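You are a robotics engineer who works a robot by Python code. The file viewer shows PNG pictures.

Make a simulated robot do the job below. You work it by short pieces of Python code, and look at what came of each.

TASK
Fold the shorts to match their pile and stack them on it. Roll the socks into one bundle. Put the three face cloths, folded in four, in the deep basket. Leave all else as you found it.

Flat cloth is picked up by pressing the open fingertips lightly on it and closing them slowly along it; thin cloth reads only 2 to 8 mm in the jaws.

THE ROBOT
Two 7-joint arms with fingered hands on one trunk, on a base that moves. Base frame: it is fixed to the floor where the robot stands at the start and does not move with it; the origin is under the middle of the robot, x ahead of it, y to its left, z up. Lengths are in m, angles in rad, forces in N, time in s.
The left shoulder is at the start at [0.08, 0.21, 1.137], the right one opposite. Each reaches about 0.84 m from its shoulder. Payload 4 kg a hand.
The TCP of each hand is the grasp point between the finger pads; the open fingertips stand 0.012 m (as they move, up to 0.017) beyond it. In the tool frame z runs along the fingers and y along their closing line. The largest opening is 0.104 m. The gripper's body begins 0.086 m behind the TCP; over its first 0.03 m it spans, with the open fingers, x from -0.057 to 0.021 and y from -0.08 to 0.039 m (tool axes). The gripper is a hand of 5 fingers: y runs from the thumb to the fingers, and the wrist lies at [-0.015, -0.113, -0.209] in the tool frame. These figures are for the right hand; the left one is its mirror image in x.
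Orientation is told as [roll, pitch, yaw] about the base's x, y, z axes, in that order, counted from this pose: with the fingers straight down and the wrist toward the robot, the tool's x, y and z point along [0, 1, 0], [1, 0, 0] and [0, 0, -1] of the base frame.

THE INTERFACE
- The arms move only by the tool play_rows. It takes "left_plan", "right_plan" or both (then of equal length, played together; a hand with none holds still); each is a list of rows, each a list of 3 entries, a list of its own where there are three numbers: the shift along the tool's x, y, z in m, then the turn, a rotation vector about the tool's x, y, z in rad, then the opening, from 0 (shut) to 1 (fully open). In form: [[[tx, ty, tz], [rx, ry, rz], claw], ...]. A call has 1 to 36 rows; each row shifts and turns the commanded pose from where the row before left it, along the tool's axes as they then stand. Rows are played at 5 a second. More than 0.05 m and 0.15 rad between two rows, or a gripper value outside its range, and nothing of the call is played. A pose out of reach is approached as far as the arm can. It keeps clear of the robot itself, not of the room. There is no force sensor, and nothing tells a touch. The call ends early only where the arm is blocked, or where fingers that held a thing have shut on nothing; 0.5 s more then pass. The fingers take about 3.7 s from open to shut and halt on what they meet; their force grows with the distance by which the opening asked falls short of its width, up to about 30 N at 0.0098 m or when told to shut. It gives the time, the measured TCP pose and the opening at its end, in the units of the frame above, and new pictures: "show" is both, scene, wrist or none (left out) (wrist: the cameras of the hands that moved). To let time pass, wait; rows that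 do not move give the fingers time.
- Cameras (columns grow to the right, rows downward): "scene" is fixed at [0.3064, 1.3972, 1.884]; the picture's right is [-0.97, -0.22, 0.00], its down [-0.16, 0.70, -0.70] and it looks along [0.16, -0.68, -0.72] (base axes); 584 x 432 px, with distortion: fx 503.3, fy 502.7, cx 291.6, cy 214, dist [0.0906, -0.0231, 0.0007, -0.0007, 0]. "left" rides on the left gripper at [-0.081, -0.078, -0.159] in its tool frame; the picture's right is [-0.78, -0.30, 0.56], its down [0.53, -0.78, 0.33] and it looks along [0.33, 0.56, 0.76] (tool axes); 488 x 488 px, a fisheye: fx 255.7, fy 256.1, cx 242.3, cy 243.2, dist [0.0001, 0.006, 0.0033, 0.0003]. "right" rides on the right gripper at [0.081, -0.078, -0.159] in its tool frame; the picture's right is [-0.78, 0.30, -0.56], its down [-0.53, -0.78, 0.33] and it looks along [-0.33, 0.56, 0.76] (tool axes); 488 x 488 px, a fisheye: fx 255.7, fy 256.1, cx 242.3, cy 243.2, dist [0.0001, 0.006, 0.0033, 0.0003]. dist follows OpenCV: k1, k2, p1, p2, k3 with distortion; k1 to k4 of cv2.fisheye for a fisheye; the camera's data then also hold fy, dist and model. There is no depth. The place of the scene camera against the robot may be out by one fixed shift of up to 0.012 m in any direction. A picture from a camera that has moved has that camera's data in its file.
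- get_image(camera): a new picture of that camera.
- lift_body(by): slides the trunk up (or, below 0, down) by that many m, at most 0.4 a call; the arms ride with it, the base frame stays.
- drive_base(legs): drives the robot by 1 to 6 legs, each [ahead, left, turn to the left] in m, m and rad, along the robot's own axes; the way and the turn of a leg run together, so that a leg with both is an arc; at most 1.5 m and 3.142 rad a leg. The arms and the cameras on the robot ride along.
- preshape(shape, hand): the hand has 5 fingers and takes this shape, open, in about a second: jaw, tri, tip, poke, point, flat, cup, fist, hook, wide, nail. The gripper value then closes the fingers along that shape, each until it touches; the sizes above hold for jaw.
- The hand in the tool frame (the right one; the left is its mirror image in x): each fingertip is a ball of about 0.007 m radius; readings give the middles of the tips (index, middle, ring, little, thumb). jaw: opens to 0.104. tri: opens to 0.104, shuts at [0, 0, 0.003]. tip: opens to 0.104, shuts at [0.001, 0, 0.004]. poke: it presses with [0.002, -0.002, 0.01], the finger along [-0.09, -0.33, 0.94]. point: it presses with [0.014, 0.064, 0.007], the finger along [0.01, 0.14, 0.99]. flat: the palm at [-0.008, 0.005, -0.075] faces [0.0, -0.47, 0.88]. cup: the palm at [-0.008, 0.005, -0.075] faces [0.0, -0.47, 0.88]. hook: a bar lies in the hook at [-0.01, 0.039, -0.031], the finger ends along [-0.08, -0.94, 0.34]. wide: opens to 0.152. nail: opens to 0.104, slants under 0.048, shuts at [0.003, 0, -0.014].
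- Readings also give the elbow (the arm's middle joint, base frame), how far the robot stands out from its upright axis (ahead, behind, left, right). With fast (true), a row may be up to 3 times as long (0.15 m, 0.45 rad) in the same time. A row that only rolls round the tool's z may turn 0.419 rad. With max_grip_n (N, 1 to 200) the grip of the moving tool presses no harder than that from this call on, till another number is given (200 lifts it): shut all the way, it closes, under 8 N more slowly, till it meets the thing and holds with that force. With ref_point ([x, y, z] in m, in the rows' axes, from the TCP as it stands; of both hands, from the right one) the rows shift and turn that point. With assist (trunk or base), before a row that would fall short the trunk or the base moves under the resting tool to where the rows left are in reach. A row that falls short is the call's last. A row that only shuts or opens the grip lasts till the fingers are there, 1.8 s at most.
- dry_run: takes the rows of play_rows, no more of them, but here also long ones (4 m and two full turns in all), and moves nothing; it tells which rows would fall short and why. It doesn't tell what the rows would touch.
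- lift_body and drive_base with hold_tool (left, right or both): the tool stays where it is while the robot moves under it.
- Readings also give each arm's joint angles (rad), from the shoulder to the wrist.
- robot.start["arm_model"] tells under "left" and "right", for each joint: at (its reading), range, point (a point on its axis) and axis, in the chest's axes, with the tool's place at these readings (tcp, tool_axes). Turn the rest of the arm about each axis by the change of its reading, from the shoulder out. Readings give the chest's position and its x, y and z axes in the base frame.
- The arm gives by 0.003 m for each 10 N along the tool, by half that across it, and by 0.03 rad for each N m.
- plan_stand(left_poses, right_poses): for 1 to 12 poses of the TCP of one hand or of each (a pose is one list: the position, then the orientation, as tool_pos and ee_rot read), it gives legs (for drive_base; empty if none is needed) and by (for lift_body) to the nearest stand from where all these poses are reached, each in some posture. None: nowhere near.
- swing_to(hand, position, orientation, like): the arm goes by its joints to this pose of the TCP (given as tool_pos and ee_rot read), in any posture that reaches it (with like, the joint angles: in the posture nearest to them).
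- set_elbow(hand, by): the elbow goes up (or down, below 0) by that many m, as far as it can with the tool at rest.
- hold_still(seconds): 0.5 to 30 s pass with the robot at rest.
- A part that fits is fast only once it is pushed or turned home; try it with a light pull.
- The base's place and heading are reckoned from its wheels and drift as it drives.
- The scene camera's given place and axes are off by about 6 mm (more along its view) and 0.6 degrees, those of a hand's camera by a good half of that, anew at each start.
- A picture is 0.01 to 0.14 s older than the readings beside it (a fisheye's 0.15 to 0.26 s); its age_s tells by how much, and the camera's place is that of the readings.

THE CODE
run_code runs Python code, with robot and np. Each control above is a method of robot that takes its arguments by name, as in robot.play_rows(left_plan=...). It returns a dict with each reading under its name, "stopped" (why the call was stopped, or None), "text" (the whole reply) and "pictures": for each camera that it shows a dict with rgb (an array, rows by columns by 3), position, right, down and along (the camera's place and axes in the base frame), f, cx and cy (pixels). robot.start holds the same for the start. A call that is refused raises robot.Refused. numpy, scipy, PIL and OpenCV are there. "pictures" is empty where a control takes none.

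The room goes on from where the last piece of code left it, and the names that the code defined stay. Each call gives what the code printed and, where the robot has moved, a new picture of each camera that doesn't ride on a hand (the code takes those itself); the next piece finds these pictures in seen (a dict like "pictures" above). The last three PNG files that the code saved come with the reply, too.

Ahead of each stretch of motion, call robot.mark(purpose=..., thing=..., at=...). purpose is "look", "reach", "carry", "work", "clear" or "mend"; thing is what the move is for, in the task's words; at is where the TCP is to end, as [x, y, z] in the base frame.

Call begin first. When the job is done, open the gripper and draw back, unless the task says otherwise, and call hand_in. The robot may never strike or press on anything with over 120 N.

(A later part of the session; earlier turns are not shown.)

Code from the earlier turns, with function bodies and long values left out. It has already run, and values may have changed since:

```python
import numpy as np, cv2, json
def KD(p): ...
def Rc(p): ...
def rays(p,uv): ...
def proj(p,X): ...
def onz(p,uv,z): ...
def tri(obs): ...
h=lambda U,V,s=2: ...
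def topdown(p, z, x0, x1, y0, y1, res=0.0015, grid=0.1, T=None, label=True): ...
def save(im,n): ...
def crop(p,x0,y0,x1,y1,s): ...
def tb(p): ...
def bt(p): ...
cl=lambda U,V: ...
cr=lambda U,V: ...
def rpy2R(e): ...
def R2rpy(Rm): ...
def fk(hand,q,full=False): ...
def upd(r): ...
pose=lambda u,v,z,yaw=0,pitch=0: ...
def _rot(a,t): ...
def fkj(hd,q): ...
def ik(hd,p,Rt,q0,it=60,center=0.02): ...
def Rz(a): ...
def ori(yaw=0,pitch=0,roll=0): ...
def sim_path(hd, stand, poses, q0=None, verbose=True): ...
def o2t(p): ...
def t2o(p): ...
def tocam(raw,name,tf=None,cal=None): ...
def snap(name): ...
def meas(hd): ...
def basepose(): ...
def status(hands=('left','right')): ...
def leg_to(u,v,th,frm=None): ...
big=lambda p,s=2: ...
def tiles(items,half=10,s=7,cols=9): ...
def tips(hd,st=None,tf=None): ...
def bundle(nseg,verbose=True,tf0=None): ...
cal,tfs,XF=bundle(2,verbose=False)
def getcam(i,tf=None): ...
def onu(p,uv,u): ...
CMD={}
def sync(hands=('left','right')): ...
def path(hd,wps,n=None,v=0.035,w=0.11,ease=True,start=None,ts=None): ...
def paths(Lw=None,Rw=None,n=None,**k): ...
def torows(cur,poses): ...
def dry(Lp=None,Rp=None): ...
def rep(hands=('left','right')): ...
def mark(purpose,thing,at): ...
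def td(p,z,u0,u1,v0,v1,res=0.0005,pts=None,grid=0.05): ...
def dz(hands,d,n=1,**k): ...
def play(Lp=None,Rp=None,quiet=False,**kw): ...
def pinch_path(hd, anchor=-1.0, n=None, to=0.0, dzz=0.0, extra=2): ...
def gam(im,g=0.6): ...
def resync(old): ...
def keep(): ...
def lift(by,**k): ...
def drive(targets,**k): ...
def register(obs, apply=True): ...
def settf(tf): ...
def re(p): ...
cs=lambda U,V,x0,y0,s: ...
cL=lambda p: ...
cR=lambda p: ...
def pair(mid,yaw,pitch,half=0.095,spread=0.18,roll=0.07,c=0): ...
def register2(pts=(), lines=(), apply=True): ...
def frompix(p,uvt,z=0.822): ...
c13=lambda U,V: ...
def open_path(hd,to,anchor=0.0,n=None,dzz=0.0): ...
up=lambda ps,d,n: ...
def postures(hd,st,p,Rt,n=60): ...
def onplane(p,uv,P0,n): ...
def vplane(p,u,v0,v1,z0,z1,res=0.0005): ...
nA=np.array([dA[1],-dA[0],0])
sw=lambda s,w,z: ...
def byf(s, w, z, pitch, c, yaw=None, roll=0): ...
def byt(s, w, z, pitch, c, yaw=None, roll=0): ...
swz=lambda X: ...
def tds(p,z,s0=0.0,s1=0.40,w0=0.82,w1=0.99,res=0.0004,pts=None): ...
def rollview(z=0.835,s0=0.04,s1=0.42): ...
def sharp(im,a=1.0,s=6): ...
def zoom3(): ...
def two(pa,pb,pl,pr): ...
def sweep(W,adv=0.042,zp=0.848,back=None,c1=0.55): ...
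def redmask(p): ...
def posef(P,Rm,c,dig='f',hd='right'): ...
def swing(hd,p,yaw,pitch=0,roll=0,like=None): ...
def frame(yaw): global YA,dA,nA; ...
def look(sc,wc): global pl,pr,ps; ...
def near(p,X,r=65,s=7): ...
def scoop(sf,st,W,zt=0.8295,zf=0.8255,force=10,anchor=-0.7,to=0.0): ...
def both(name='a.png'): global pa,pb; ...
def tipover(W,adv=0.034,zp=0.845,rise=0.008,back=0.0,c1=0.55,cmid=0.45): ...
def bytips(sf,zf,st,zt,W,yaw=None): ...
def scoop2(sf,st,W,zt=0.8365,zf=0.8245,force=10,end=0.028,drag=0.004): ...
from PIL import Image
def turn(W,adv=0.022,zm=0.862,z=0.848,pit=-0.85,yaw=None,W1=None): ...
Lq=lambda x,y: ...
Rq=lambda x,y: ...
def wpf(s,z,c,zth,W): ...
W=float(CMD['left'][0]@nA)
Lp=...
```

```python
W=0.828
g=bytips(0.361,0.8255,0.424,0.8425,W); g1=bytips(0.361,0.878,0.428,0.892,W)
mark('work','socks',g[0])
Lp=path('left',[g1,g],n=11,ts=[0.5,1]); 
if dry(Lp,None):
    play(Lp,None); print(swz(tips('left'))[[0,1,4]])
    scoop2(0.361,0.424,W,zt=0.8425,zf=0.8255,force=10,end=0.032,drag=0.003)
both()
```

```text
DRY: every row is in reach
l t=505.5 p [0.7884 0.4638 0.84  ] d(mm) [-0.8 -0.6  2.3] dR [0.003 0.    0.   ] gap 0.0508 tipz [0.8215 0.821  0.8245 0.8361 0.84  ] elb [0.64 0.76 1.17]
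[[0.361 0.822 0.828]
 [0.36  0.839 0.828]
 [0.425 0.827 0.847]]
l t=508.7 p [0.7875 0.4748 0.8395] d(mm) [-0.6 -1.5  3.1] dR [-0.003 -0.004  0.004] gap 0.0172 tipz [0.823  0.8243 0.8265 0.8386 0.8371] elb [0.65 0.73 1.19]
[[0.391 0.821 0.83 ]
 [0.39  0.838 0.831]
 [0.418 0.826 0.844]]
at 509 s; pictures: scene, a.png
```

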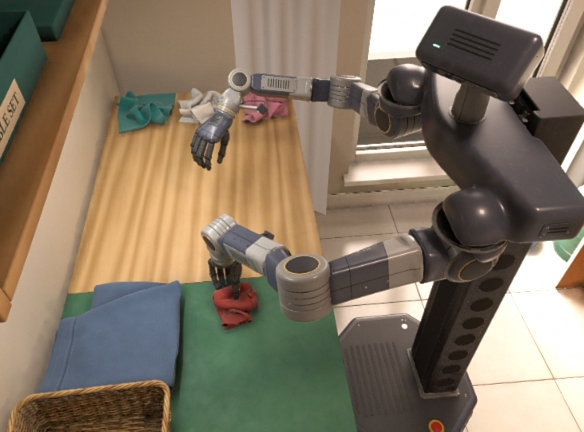

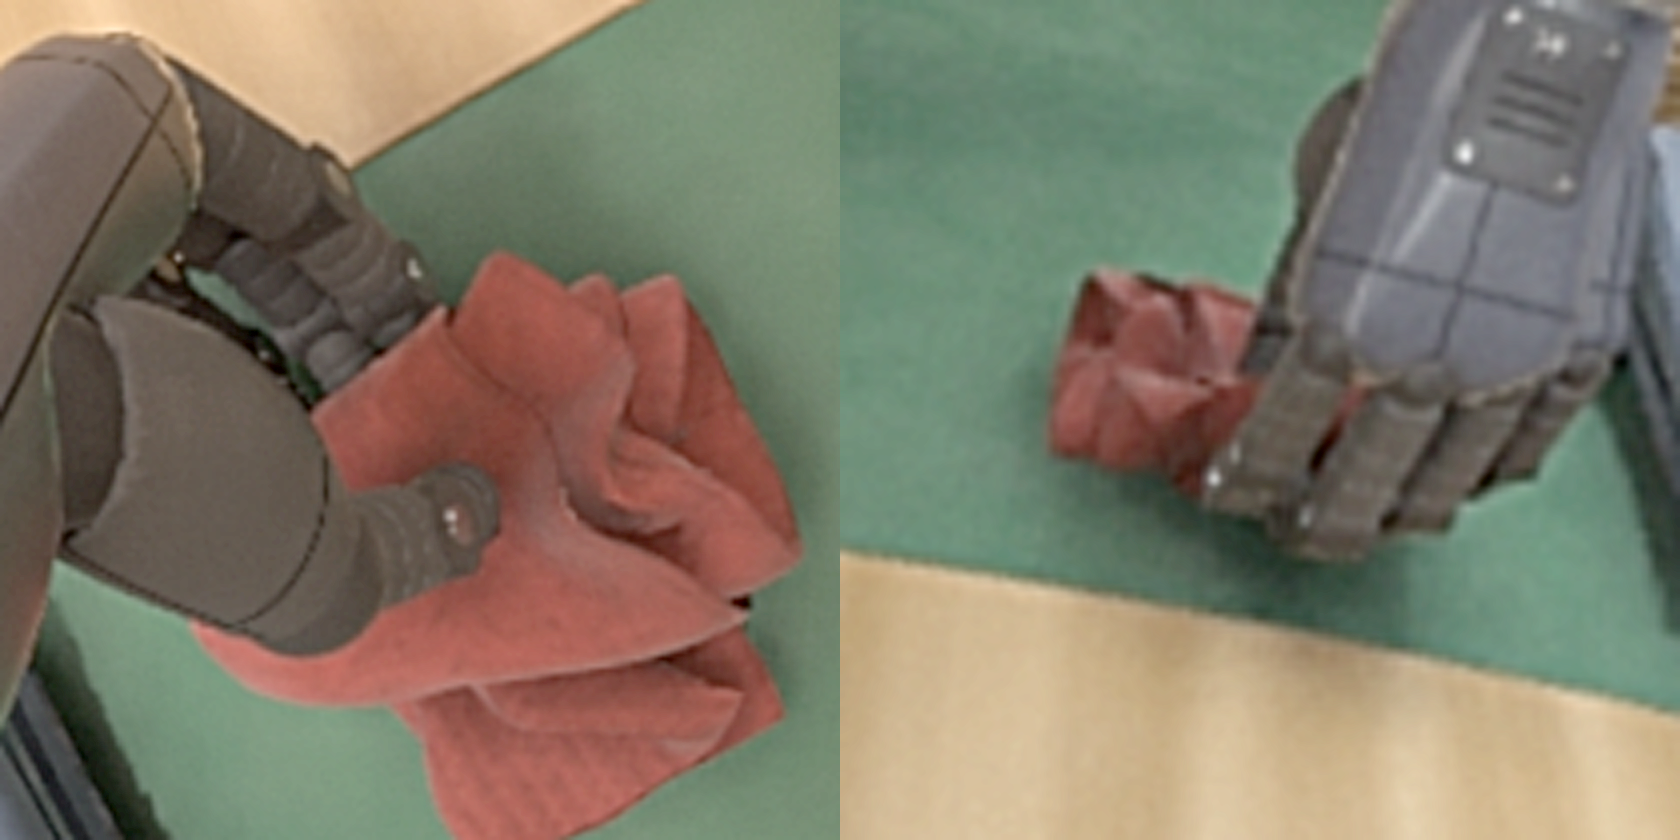

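```python
mark('work','socks',sw(0.455,0.83,0.853))
turn(W,adv=0.052,zm=0.866,z=0.852,W1=0.830)
W=0.83
both()
```

```text
DRY: every row is in reach
l t=512.4 p [0.7843 0.5288 0.8524] d(mm) [-1.   0.6  0.4] dR [-0.002  0.001 -0.   ] gap 0.0158 tipz [0.8532 0.8528 0.8526 0.8621 0.8346] elb [0.49 0.84 0.98]
[[0.444 0.823 0.86 ]
 [0.445 0.841 0.86 ]
 [0.463 0.828 0.842]]
at 513 s; pictures: scene, a.png
```

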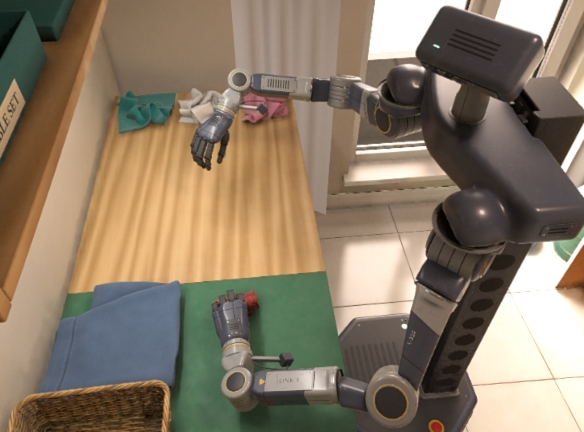

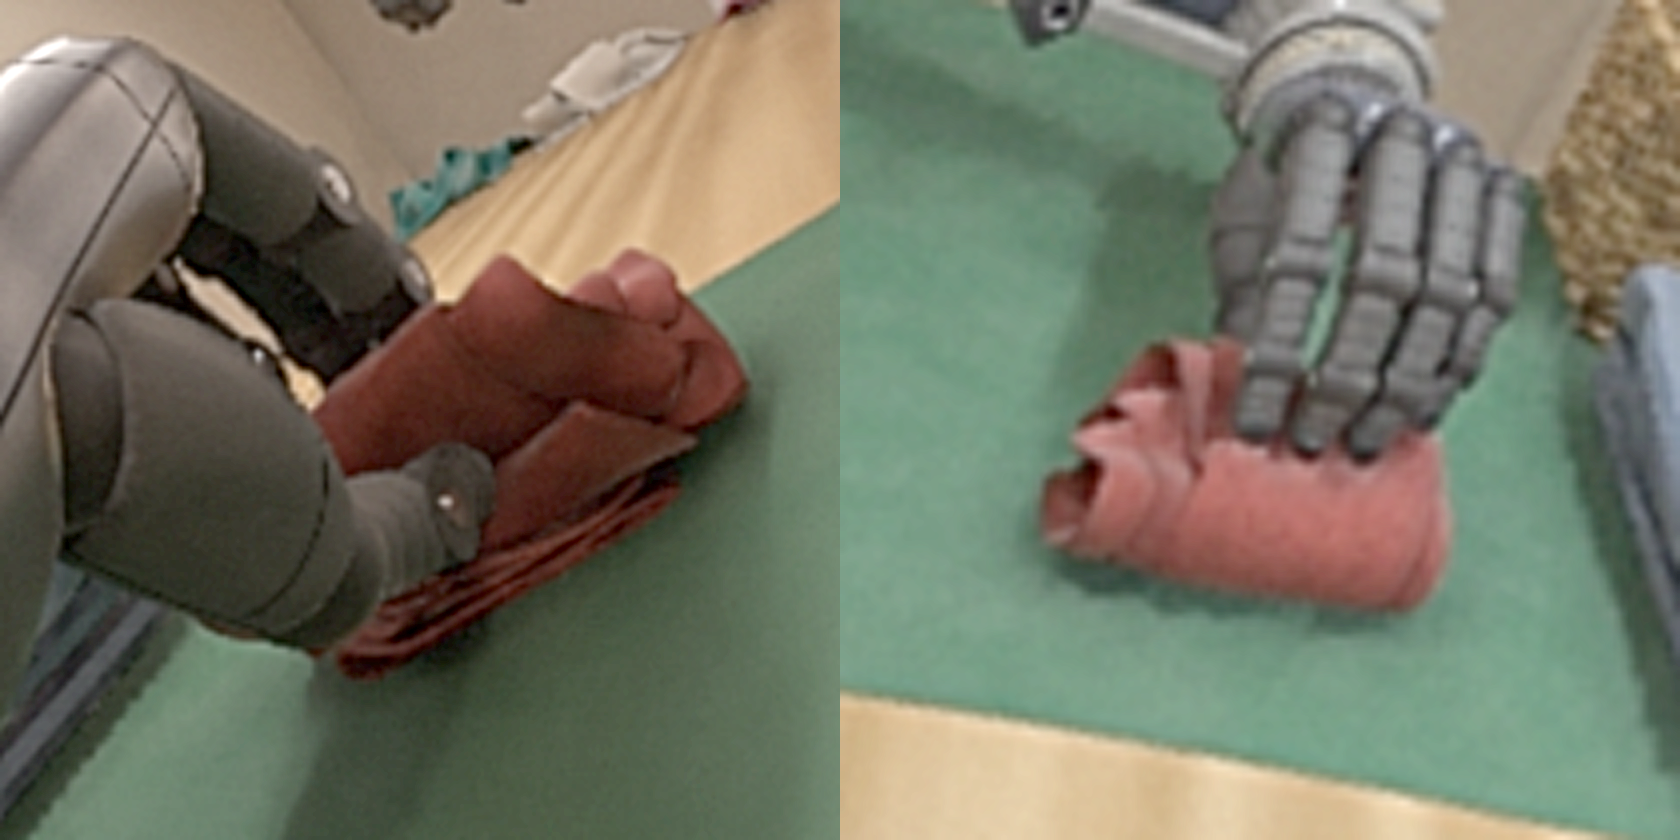

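```python
Lp=path('left',[wpf(0.445,0.860,0.22,0.844,W),wpf(0.449,0.858,0.42,0.853,W),wpf(0.466,0.852,0.55,0.864,W)],n=13,ts=[0.3,0.68,1],ease=False)
if dry(Lp,None): play(Lp,None)
print(swz(tips('left'))); both('c.png')
Lp=path('left',[wpf(0.471,0.851,0.55,0.863,W),wpf(0.472,0.866,0.55,0.877,W),wpf(0.470,0.895,0.55,0.904,W)],n=10,ts=[0.25,0.65,1],ease=False)
if dry(Lp,None): play(Lp,None)
look(0.40,W)
```

```text
DRY: every row is in reach
l t=516.0 p [0.7797 0.5731 0.8633] d(mm) [-1.5 -0.5  1.4] dR [-0.003  0.002  0.001] gap 0.0597 tipz [0.8461 0.8466 0.8504 0.8618 0.8594] elb [0.58 0.86 1.17]
[[0.464 0.822 0.853]
 [0.464 0.84  0.854]
 [0.465 0.857 0.857]
 [0.461 0.872 0.869]
 [0.537 0.828 0.866]]
DRY: every row is in reach
l t=520.0 p [0.7793 0.5781 0.9026] d(mm) [-1.5  0.1 -0.8] dR [ 0.002  0.004 -0.001] gap 0.0578 tipz [0.8869 0.8868 0.891  0.9024 0.8973] elb [0.57 0.87 1.18]
at 520 s; pictures: scene, c.png, a.png, b.png
```

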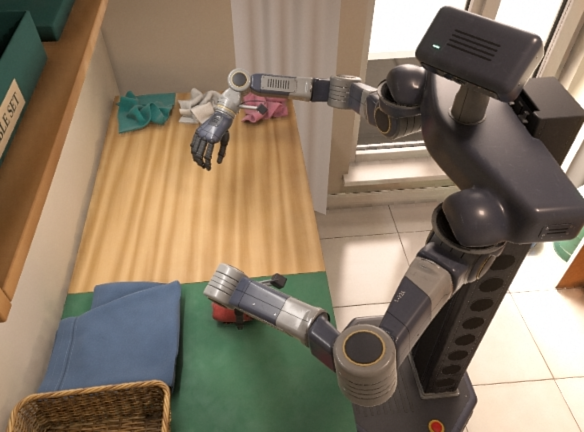

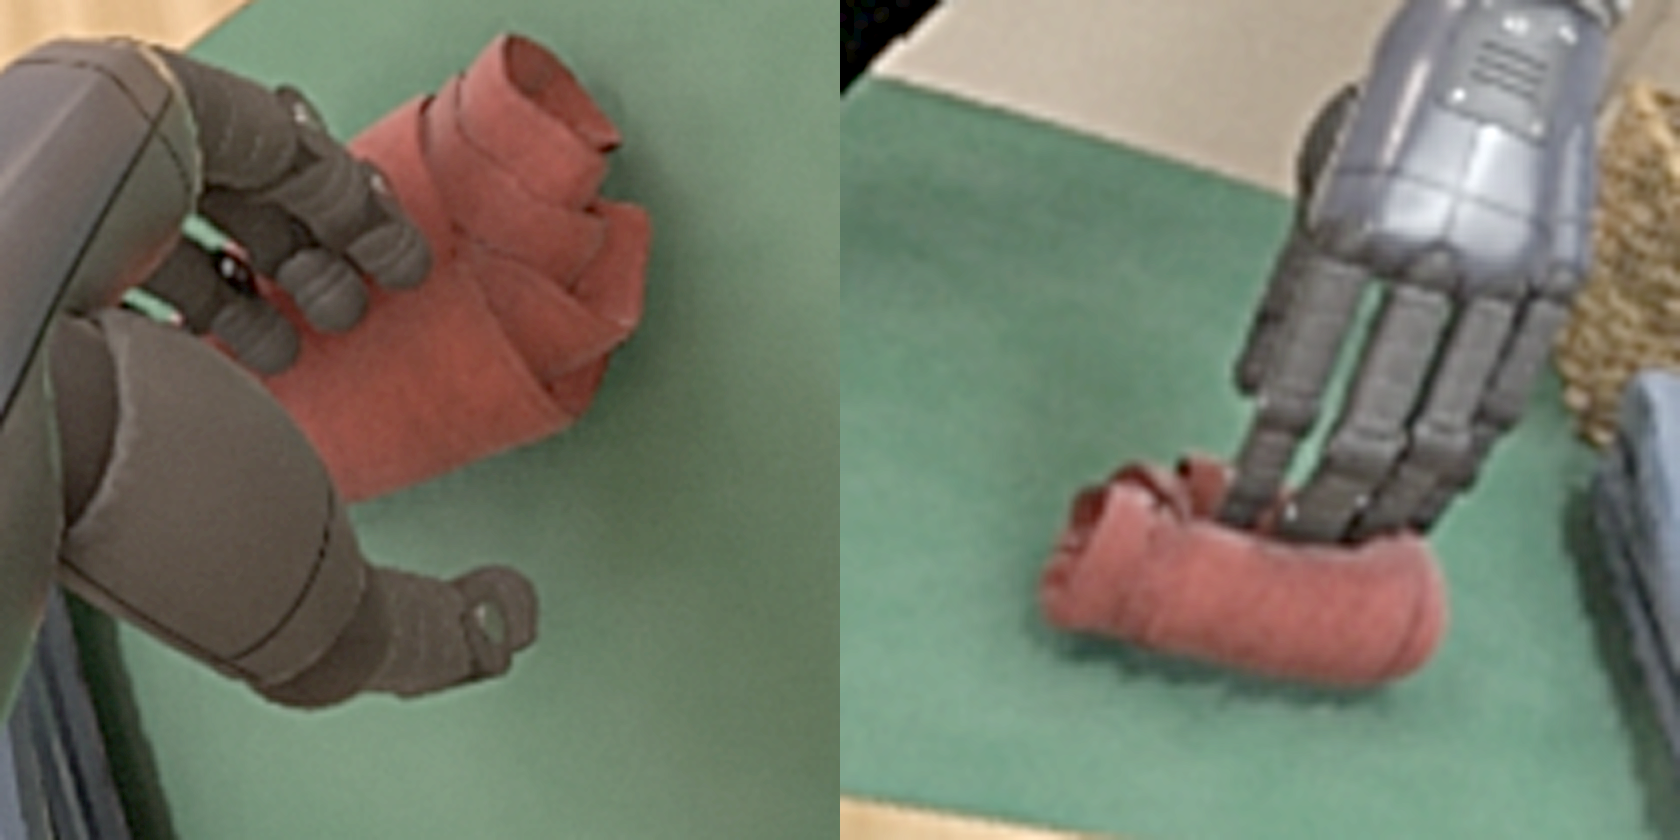

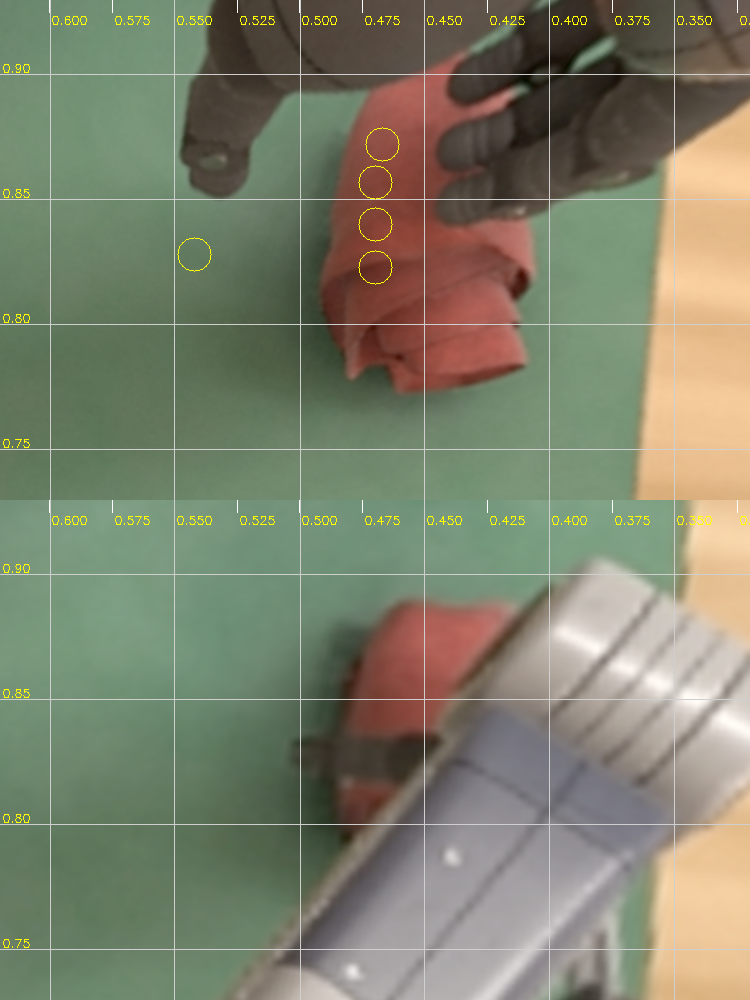

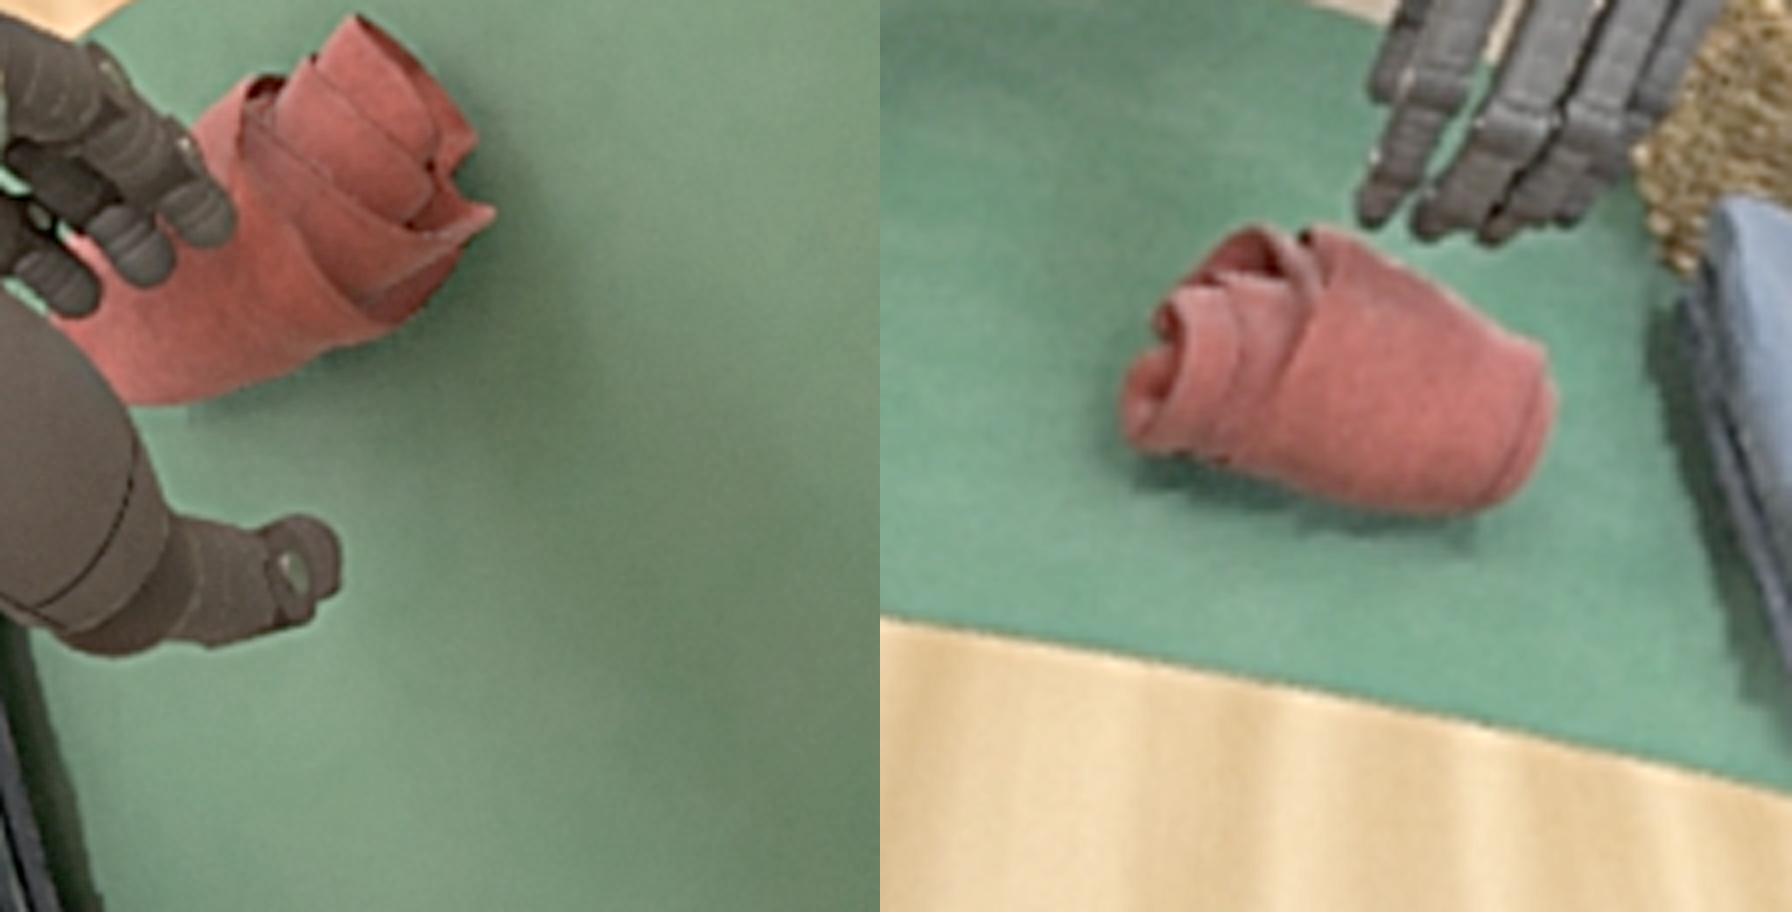

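```python
ps=snap('scene')
save(sharp(gam(crop(ps,105,75,305,145,9),0.8),0.8,12),'a.png')
status()
print([ (j['range']) for j in robot.start['arm_model']['right']['joints']] if 'joints' in robot.start['arm_model']['right'] else robot.start['arm_model']['right'])
```

```text
t 520.0 stopped None base [0.276  0.4594 0.0032 1.1855]
  left [0.7793 0.5781 0.9026] rpy [-0.004  0.127 -1.482] gap 0.0578 elbow [0.57 0.87 1.18] q [ 0.69  1.54 -1.76  1.4  -1.15  1.03  2.22]
  right [0.8301 0.1    0.9501] rpy [ 0.002 -0.297  0.9  ] gap 0.0399 elbow [ 0.44 -0.02  1.08] q [ 1.22  1.24 -1.3   1.15  1.99 -1.2  -1.15]
{'at': [-1.42733, 1.01613, 0.81105, 1.81375, -1.06762, -1.69279, 0.04643], 'range': [[-1.8675, 1.8675], [-1.15192, 2.16421], [-2.56563, 2.56563], [0.03491, 2.56563], [-2.86234, 2.86234], [-2.00713, 2.00713], [-3.00197, 3.00197]], 'point': [[0.0782, -0.2125, 0.0698], [0.0783, -0.2123, -0.0002], [0.0893, -0.1365, -0.0474], [0.0997, 0.0353, -0.1694], [0.1624, 0.0219, -0.0952], [0.3085, 0.0309, 0.0468], [0.3508, 0.0311, -0.0089]], 'axis': [[0.0015, 0.0021, -1.0], [0.9897, -0.1431, 0.0012], [0.1224, 0.8424, -0.5247], [0.628, -0.4751, -0.6163], [0.7165, 0.044, 0.6962], [0.0368, -0.999, 0.0252], [0.6043, 0.0022, -0.7968]], 'slides': [False, False, False, False, False, False, False], 'tcp': [0.4227, 0.0465, -0.162], 'tool_axes': [[0.0001, 1.0, 0.0028], [1.0, -0.0001, 0.0031], [0.0031, 0.0028, -1.0]]}
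at 520 s; pictures: a.png
```

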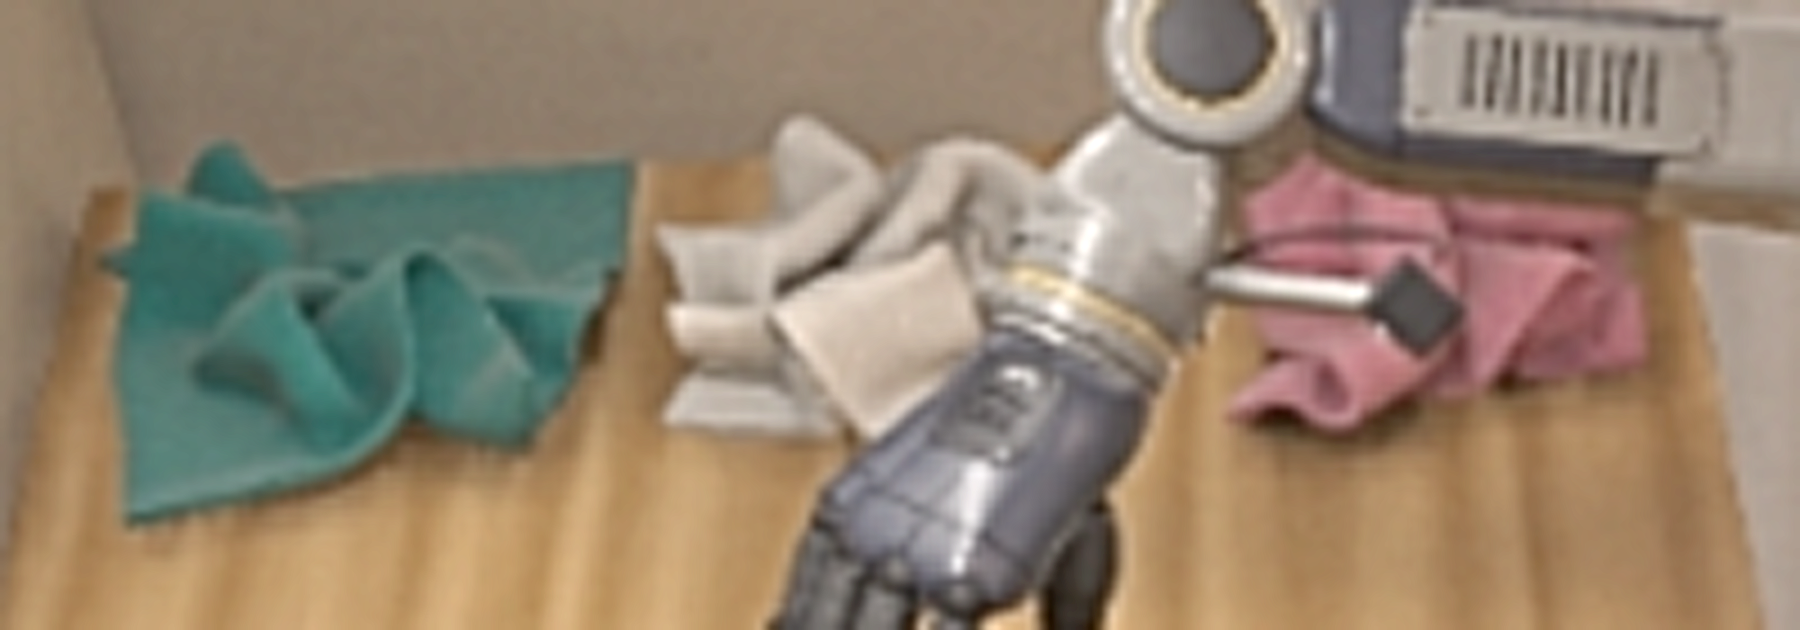

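```python
Lp,Rp=paths([((0.781,0.565,0.95),ori(-1.42,0.08),0.55),((0.786,0.449,1.0),ori(-1.15,-0.1),0.55)],[((0.78,0.115,0.99),ori(0.5,-0.2),0.5),((0.726,0.139,1.03),ori(-0.05,-0.05),0.6)],n=13)
mark('clear','socks',(0.786,0.449,1.0))
if dry(Lp,Rp):
    play(Lp,Rp); status()
    ps=snap('scene'); save(near(ps,(0.79,0.53,0.85),40,10),'b.png')
```

```text
DRY: every row is in reach
l t=523.2 p [0.7855 0.4484 0.9999] d(mm) [-0.5 -0.6 -0.1] dR [ 0.004 -0.004  0.002] gap 0.0578 tipz [0.9922 0.9923 0.9965 1.0085 0.9863] elb [0.6  0.84 1.25]
r t=523.2 p [0.7253 0.1392 1.0297] d(mm) [-0.7  0.2 -0.3] dR [ 0.003 -0.001  0.004] gap 0.0614 tipz [1.0199 1.021  1.0249 1.0364 1.0179] elb [ 0.36 -0.05  1.22]
t 523.2 stopped None base [0.276  0.4594 0.0032 1.1833]
  left [0.7855 0.4484 0.9999] rpy [ 0.005 -0.098 -1.149] gap 0.0578 elbow [0.6  0.84 1.25] q [ 0.54  1.77 -1.72  1.57 -1.22  0.69  2.91]
  right [0.7253 0.1392 1.0297] rpy [ 0.003 -0.051 -0.046] gap 0.0614 elbow [ 0.36 -0.05  1.22] q [ 1.5   1.7  -1.44  2.06  1.31 -1.07  0.73]
at 523 s; pictures: scene, b.png
```

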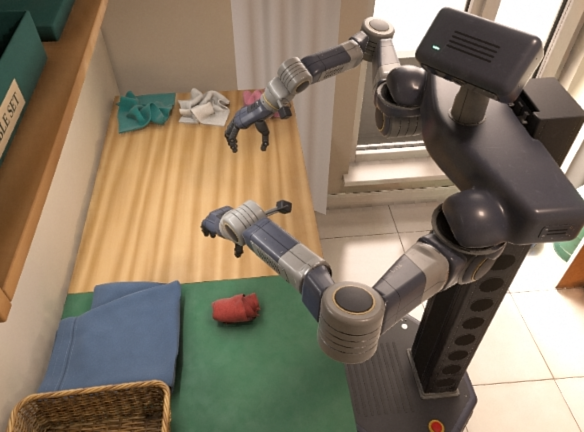

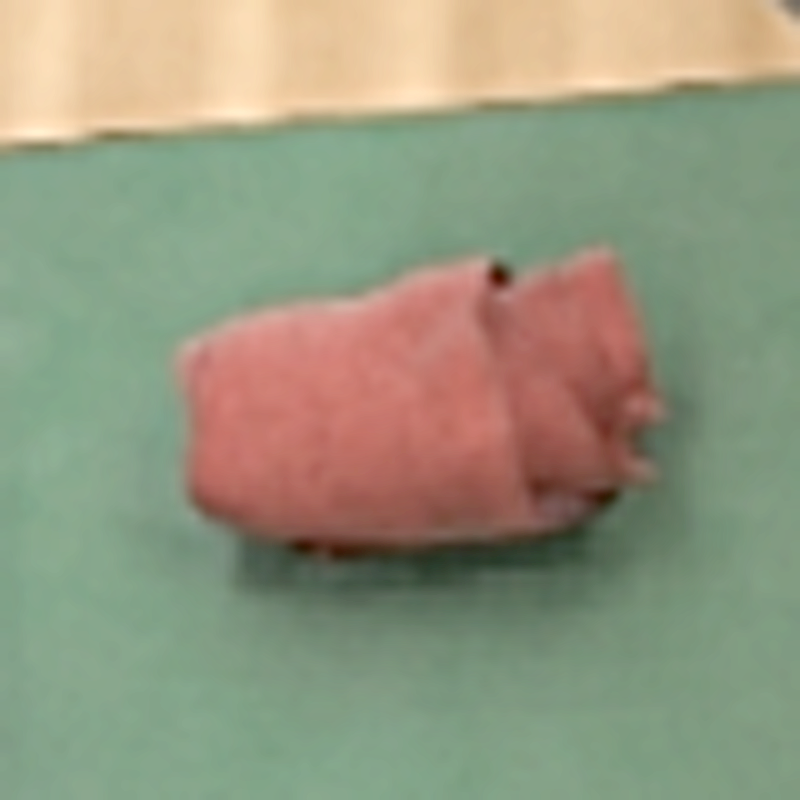

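```python
mark('reach','face cloths',(0.72,-0.18,1.03))
drive([(0.27,0.14,0)])
status()
ps=snap('scene'); pl=snap('left'); pr=snap('right')
Image.fromarray(np.hstack([pl['rgb'],pr['rgb']])).resize((1952,976),Image.LANCZOS).save('b.png')
print({k:v for k,v in XF.items()})
```

```text
t 525.8 stopped None base [ 0.2719  0.1449 -0.0028  1.1833]
  left [0.7787 0.1355 0.9994] rpy [ 0.002 -0.101 -1.154] gap 0.0578 elbow [0.59 0.53 1.24] q [ 0.54  1.76 -1.72  1.57 -1.22  0.69  2.9 ]
  right [ 0.7179 -0.1739  1.0295] rpy [ 0.003 -0.049 -0.058] gap 0.0614 elbow [ 0.35 -0.36  1.22] q [ 1.5   1.71 -1.44  2.06  1.31 -1.08  0.74]
{'crotch': array([0.8759, 0.1455, 0.8268]), 'seam': array([ 0.875 , -0.0831,  0.8292]), 'wn': array([ 0.6775, -0.1435,  0.8323]), 'wf': array([ 1.0656, -0.1441,  0.8393]), 'hno': array([0.5636, 0.3316, 0.8266]), 'hni': array([0.8439, 0.3318, 0.8244]), 'hfi': array([0.9118, 0.3318, 0.8252]), 'hfo': array([1.1887, 0.3318, 0.8307]), 'matn': array([0.5478, 0.4169, 0.8191]), 'matf': array([1.2056, 0.4179, 0.8196]), 'gc': array([ 1.1628, -0.242 ,  0.8277]), 's1': array([0.902 , 0.5166, 0.8228]), 's2': array([0.6846, 0.5251, 0.8226]), 's3': array([0.7162, 0.5582, 0.8196]), 'wc': array([ 0.8048, -0.2471,  0.8289]), 'tile': array([ 0.4141, -0.0004,  0.    ])}
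at 526 s; pictures: scene, b.png
```

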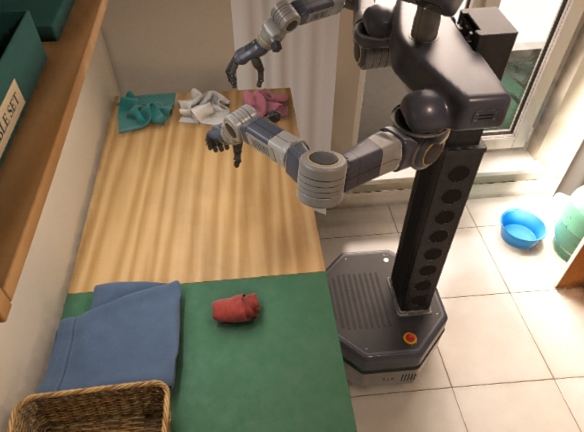

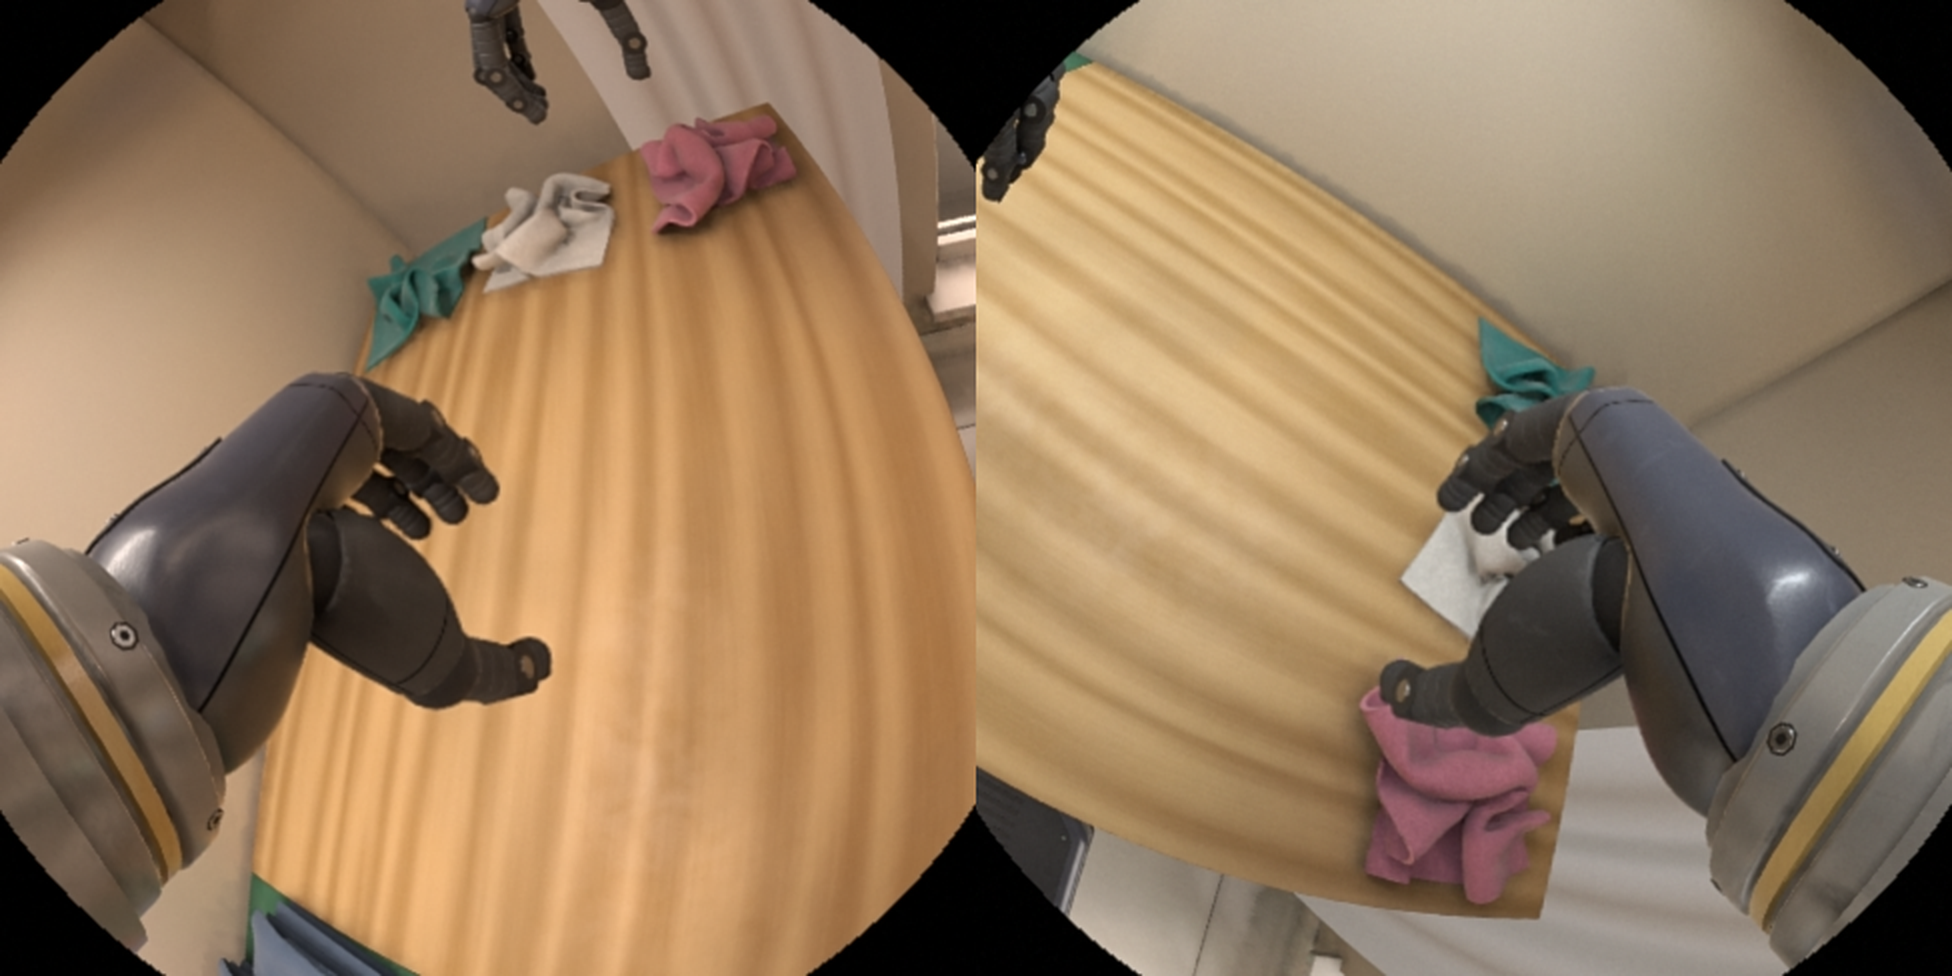

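```python
def avg(name,n=4):
    P=[snap(name) for i in range(n)]; p=dict(P[-1]); p['rgb']=np.mean([q['rgb'].astype(float) for q in P],0).round().astype(np.uint8); return p
ps=avg('scene'); pl=avg('left'); pr=avg('right')
save(sharp(gam(crop(pl,230,40,410,160,10),0.8),1.0,12),'a.png')
save(sharp(gam(crop(pr,180,320,310,470,8),0.8),1.0,10),'b.png')
save(sharp(gam(crop(ps,105,75,305,145,9),0.8),1.0,12),'c.png')
for k in ['gc','wc','matf']: print(k,proj(pl,XF[k]),proj(pr,XF[k]),proj(ps,XF[k]))
```

```text
gc [[183.3432 183.7981]] [[254.1286 159.2671]] [[117.9933 132.2879]]
wc [[300.3379 129.6978]] [[214.967  289.5985]] [[223.9106 125.5698]]
matf [[127.363  433.1052]] [[59.8264 30.9316]] [[ 66.7921 293.9603]]
at 526 s; pictures: a.png, b.png, c.png
```

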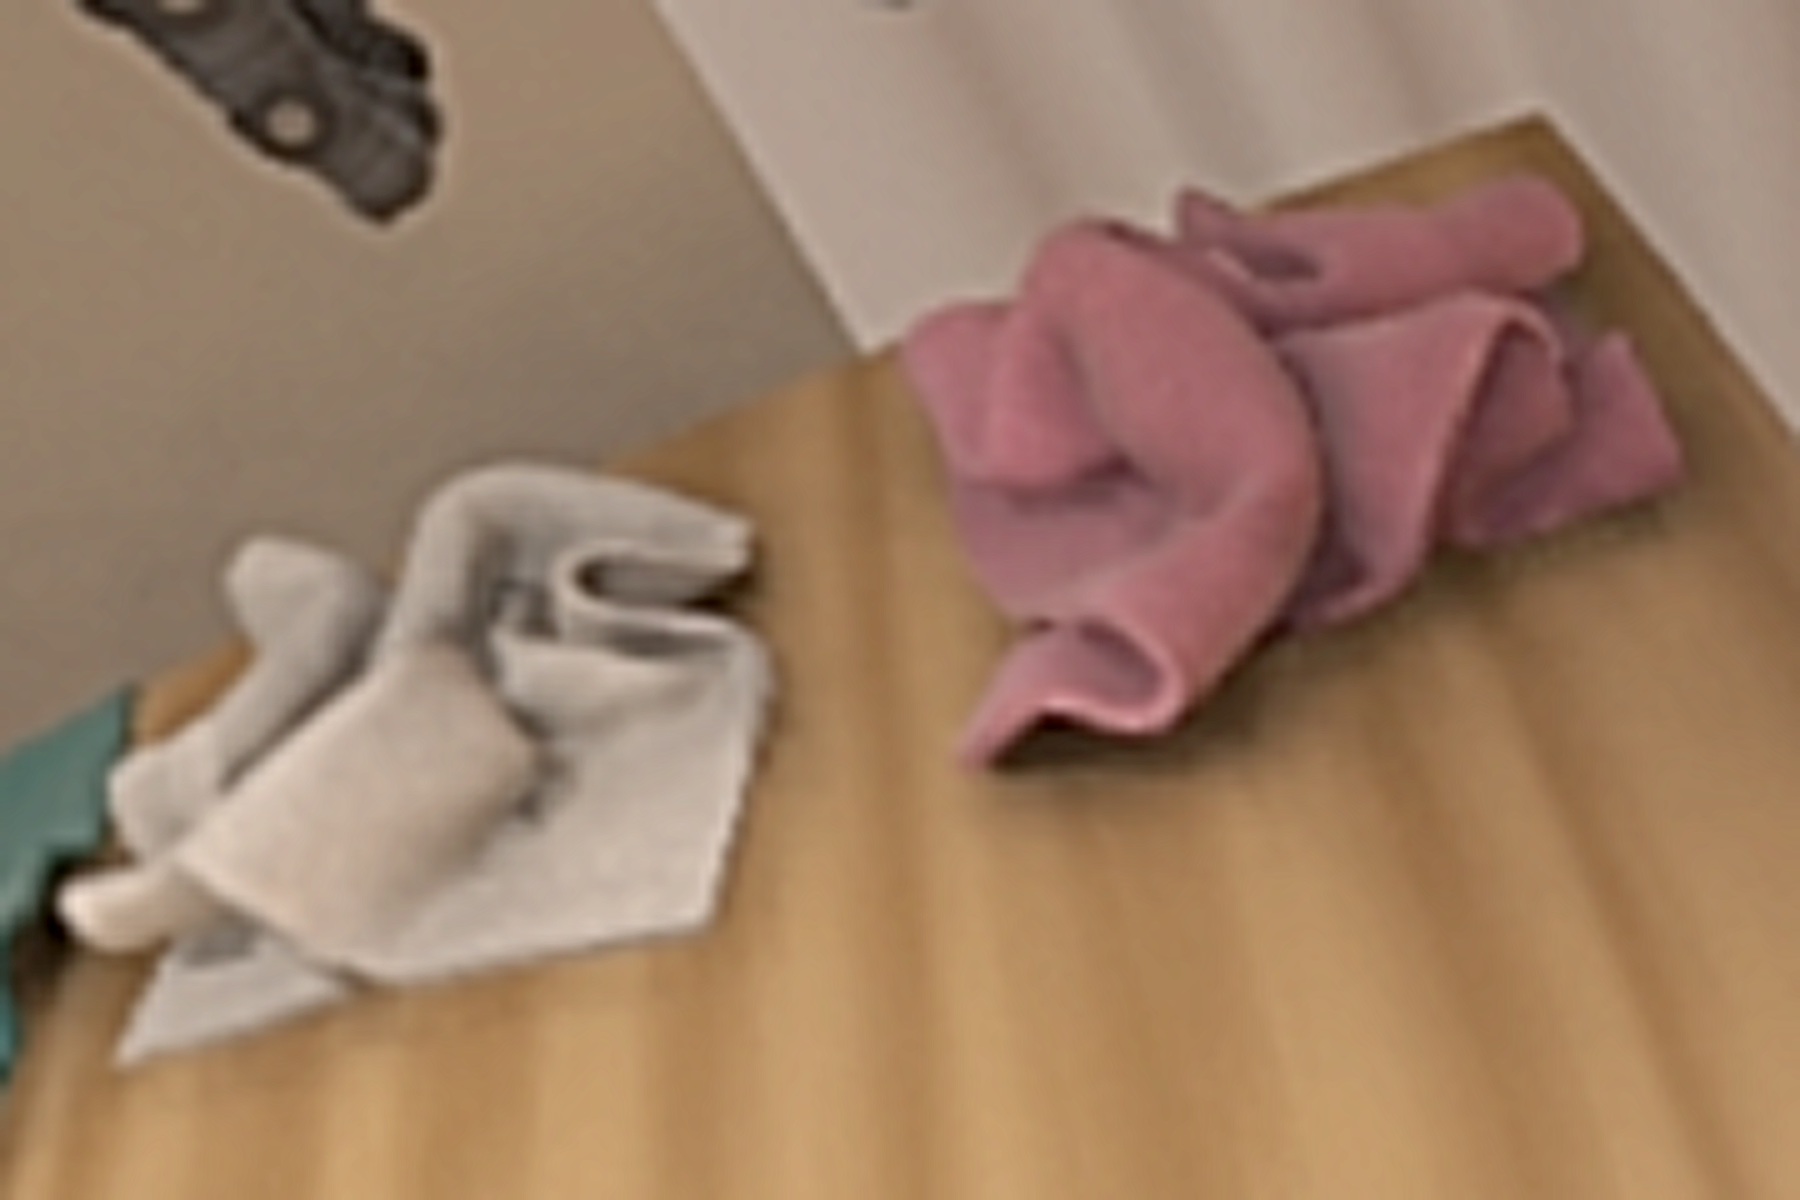

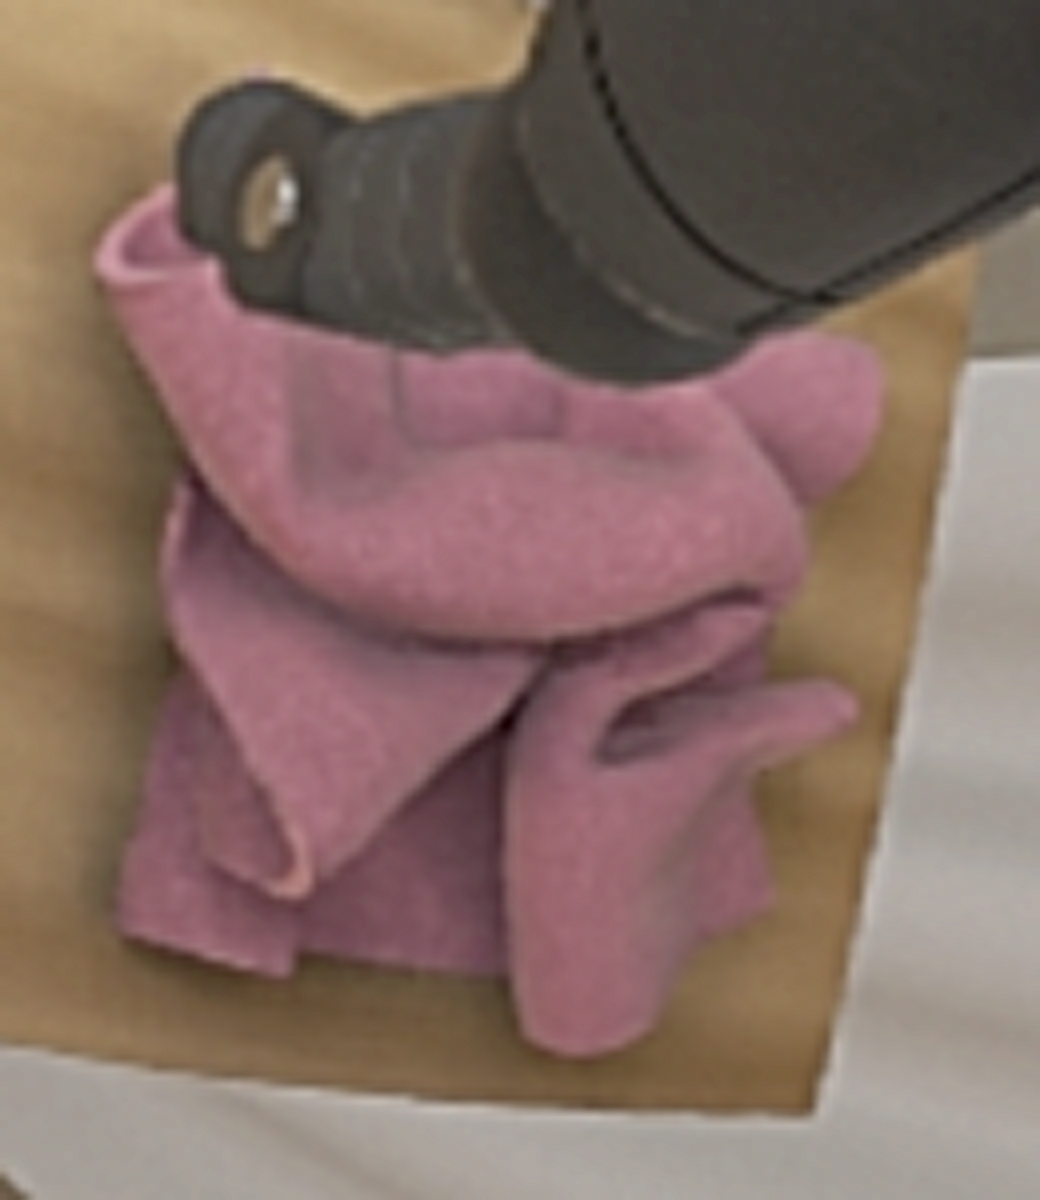

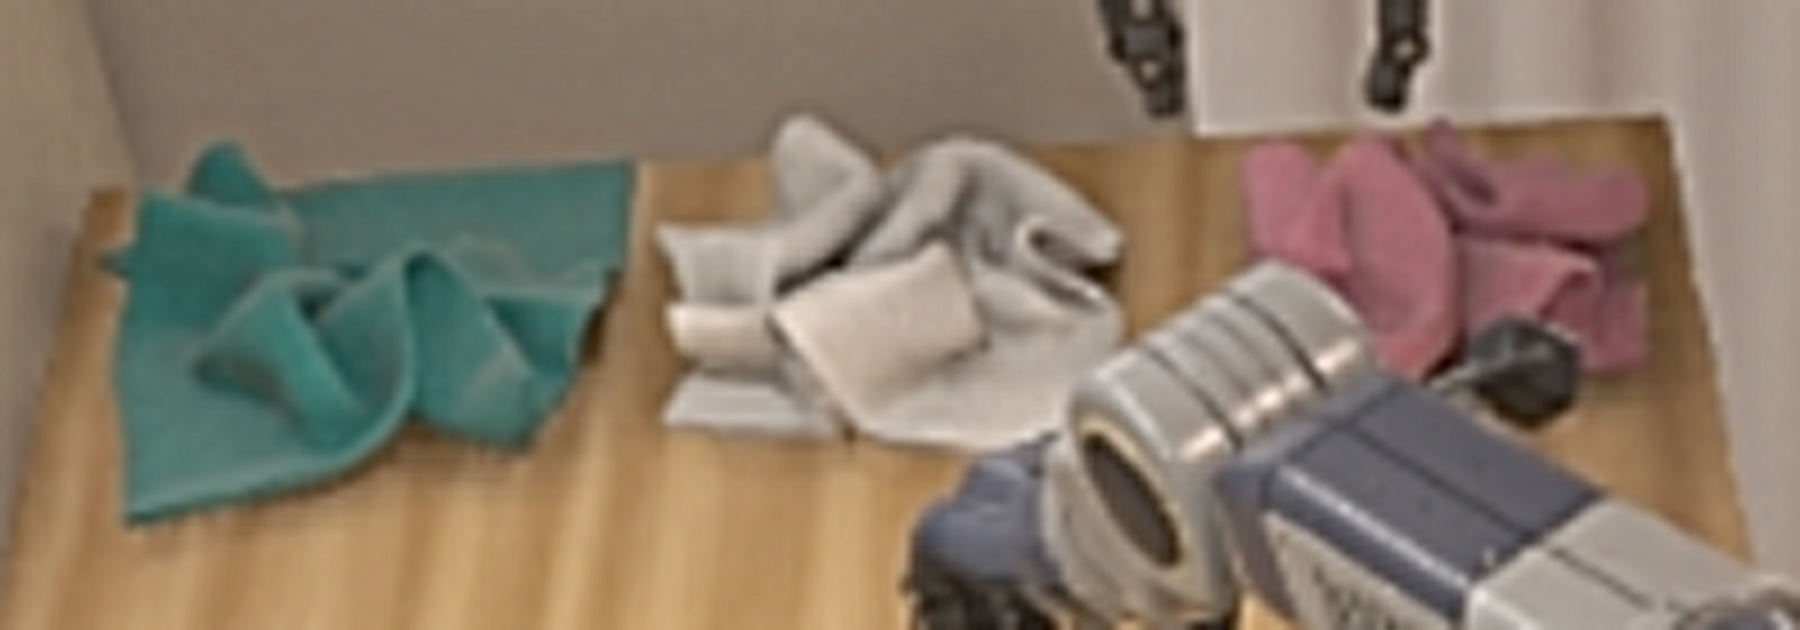

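```python
def cv_(x0,y0,s): return lambda x,y:(x0+(x+0.5)/s-0.5,y0+(y+0.5)/s-0.5)
La=cv_(230,40,10); Rb=cv_(180,320,8); Sc=cv_(105,75,9)
print('tip',tri([(pl,La(965,768)),(pr,Rb(260,72))]),tri([(pl,La(965,768)),(ps,Sc(1228,418))]),onz(pl,La(965,768),0.823))
print('U',tri([(pl,La(1165,715)),(pr,Rb(102,258))]))
print('P2',tri([(pl,La(1680,475)),(pr,Rb(120,932))]))
print('tongue',tri([(pl,La(1520,310)),(pr,Rb(298,885))]))
print('tablecorner',tri([(pl,La(1540,113)),(pr,Rb(815,1113))]),onz(ps,Sc(1665,117),0.82))
print('white',tri([(pl,La(708,922)),(pr,(1402/2-488-0.25,580/2-0.25))]),onz(pl,La(118,1062),0.824),tri([(pl,La(118,1062)),(ps,Sc(662,422))]))
save(np.hstack([gam(td(pl,0.83,0.54,0.80,-0.49,-0.21,res=0.0003),0.8),gam(td(pr,0.83,0.54,0.80,-0.49,-0.21,res=0.0003),0.8)]),'a.png')
```

```text
tip (array([ 0.7437, -0.2632,  0.8261]), [0.0009, 0.0009]) (array([ 0.7443, -0.2639,  0.8291]), [0.0026, 0.0026]) [[ 0.7453 -0.268   0.823 ]]
U (array([ 0.6965, -0.2367,  0.8405]), [0.0023, 0.0023])
P2 (array([ 0.5751, -0.283 ,  0.8267]), [0.0027, 0.0027])
tongue (array([ 0.5967, -0.2891,  0.871 ]), [0.0022, 0.0022])
tablecorner (array([ 0.5464, -0.4749,  0.8197]), [0.0024, 0.0024]) [[ 0.5483 -0.4821  0.82  ]]
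white (array([ 0.8059, -0.2455,  0.8246]), [0.001, 0.001]) [[ 0.9681 -0.2879  0.824 ]] (array([ 0.9634, -0.2814,  0.8303]), [0.0016, 0.0016])
at 526 s; pictures: a.png
```

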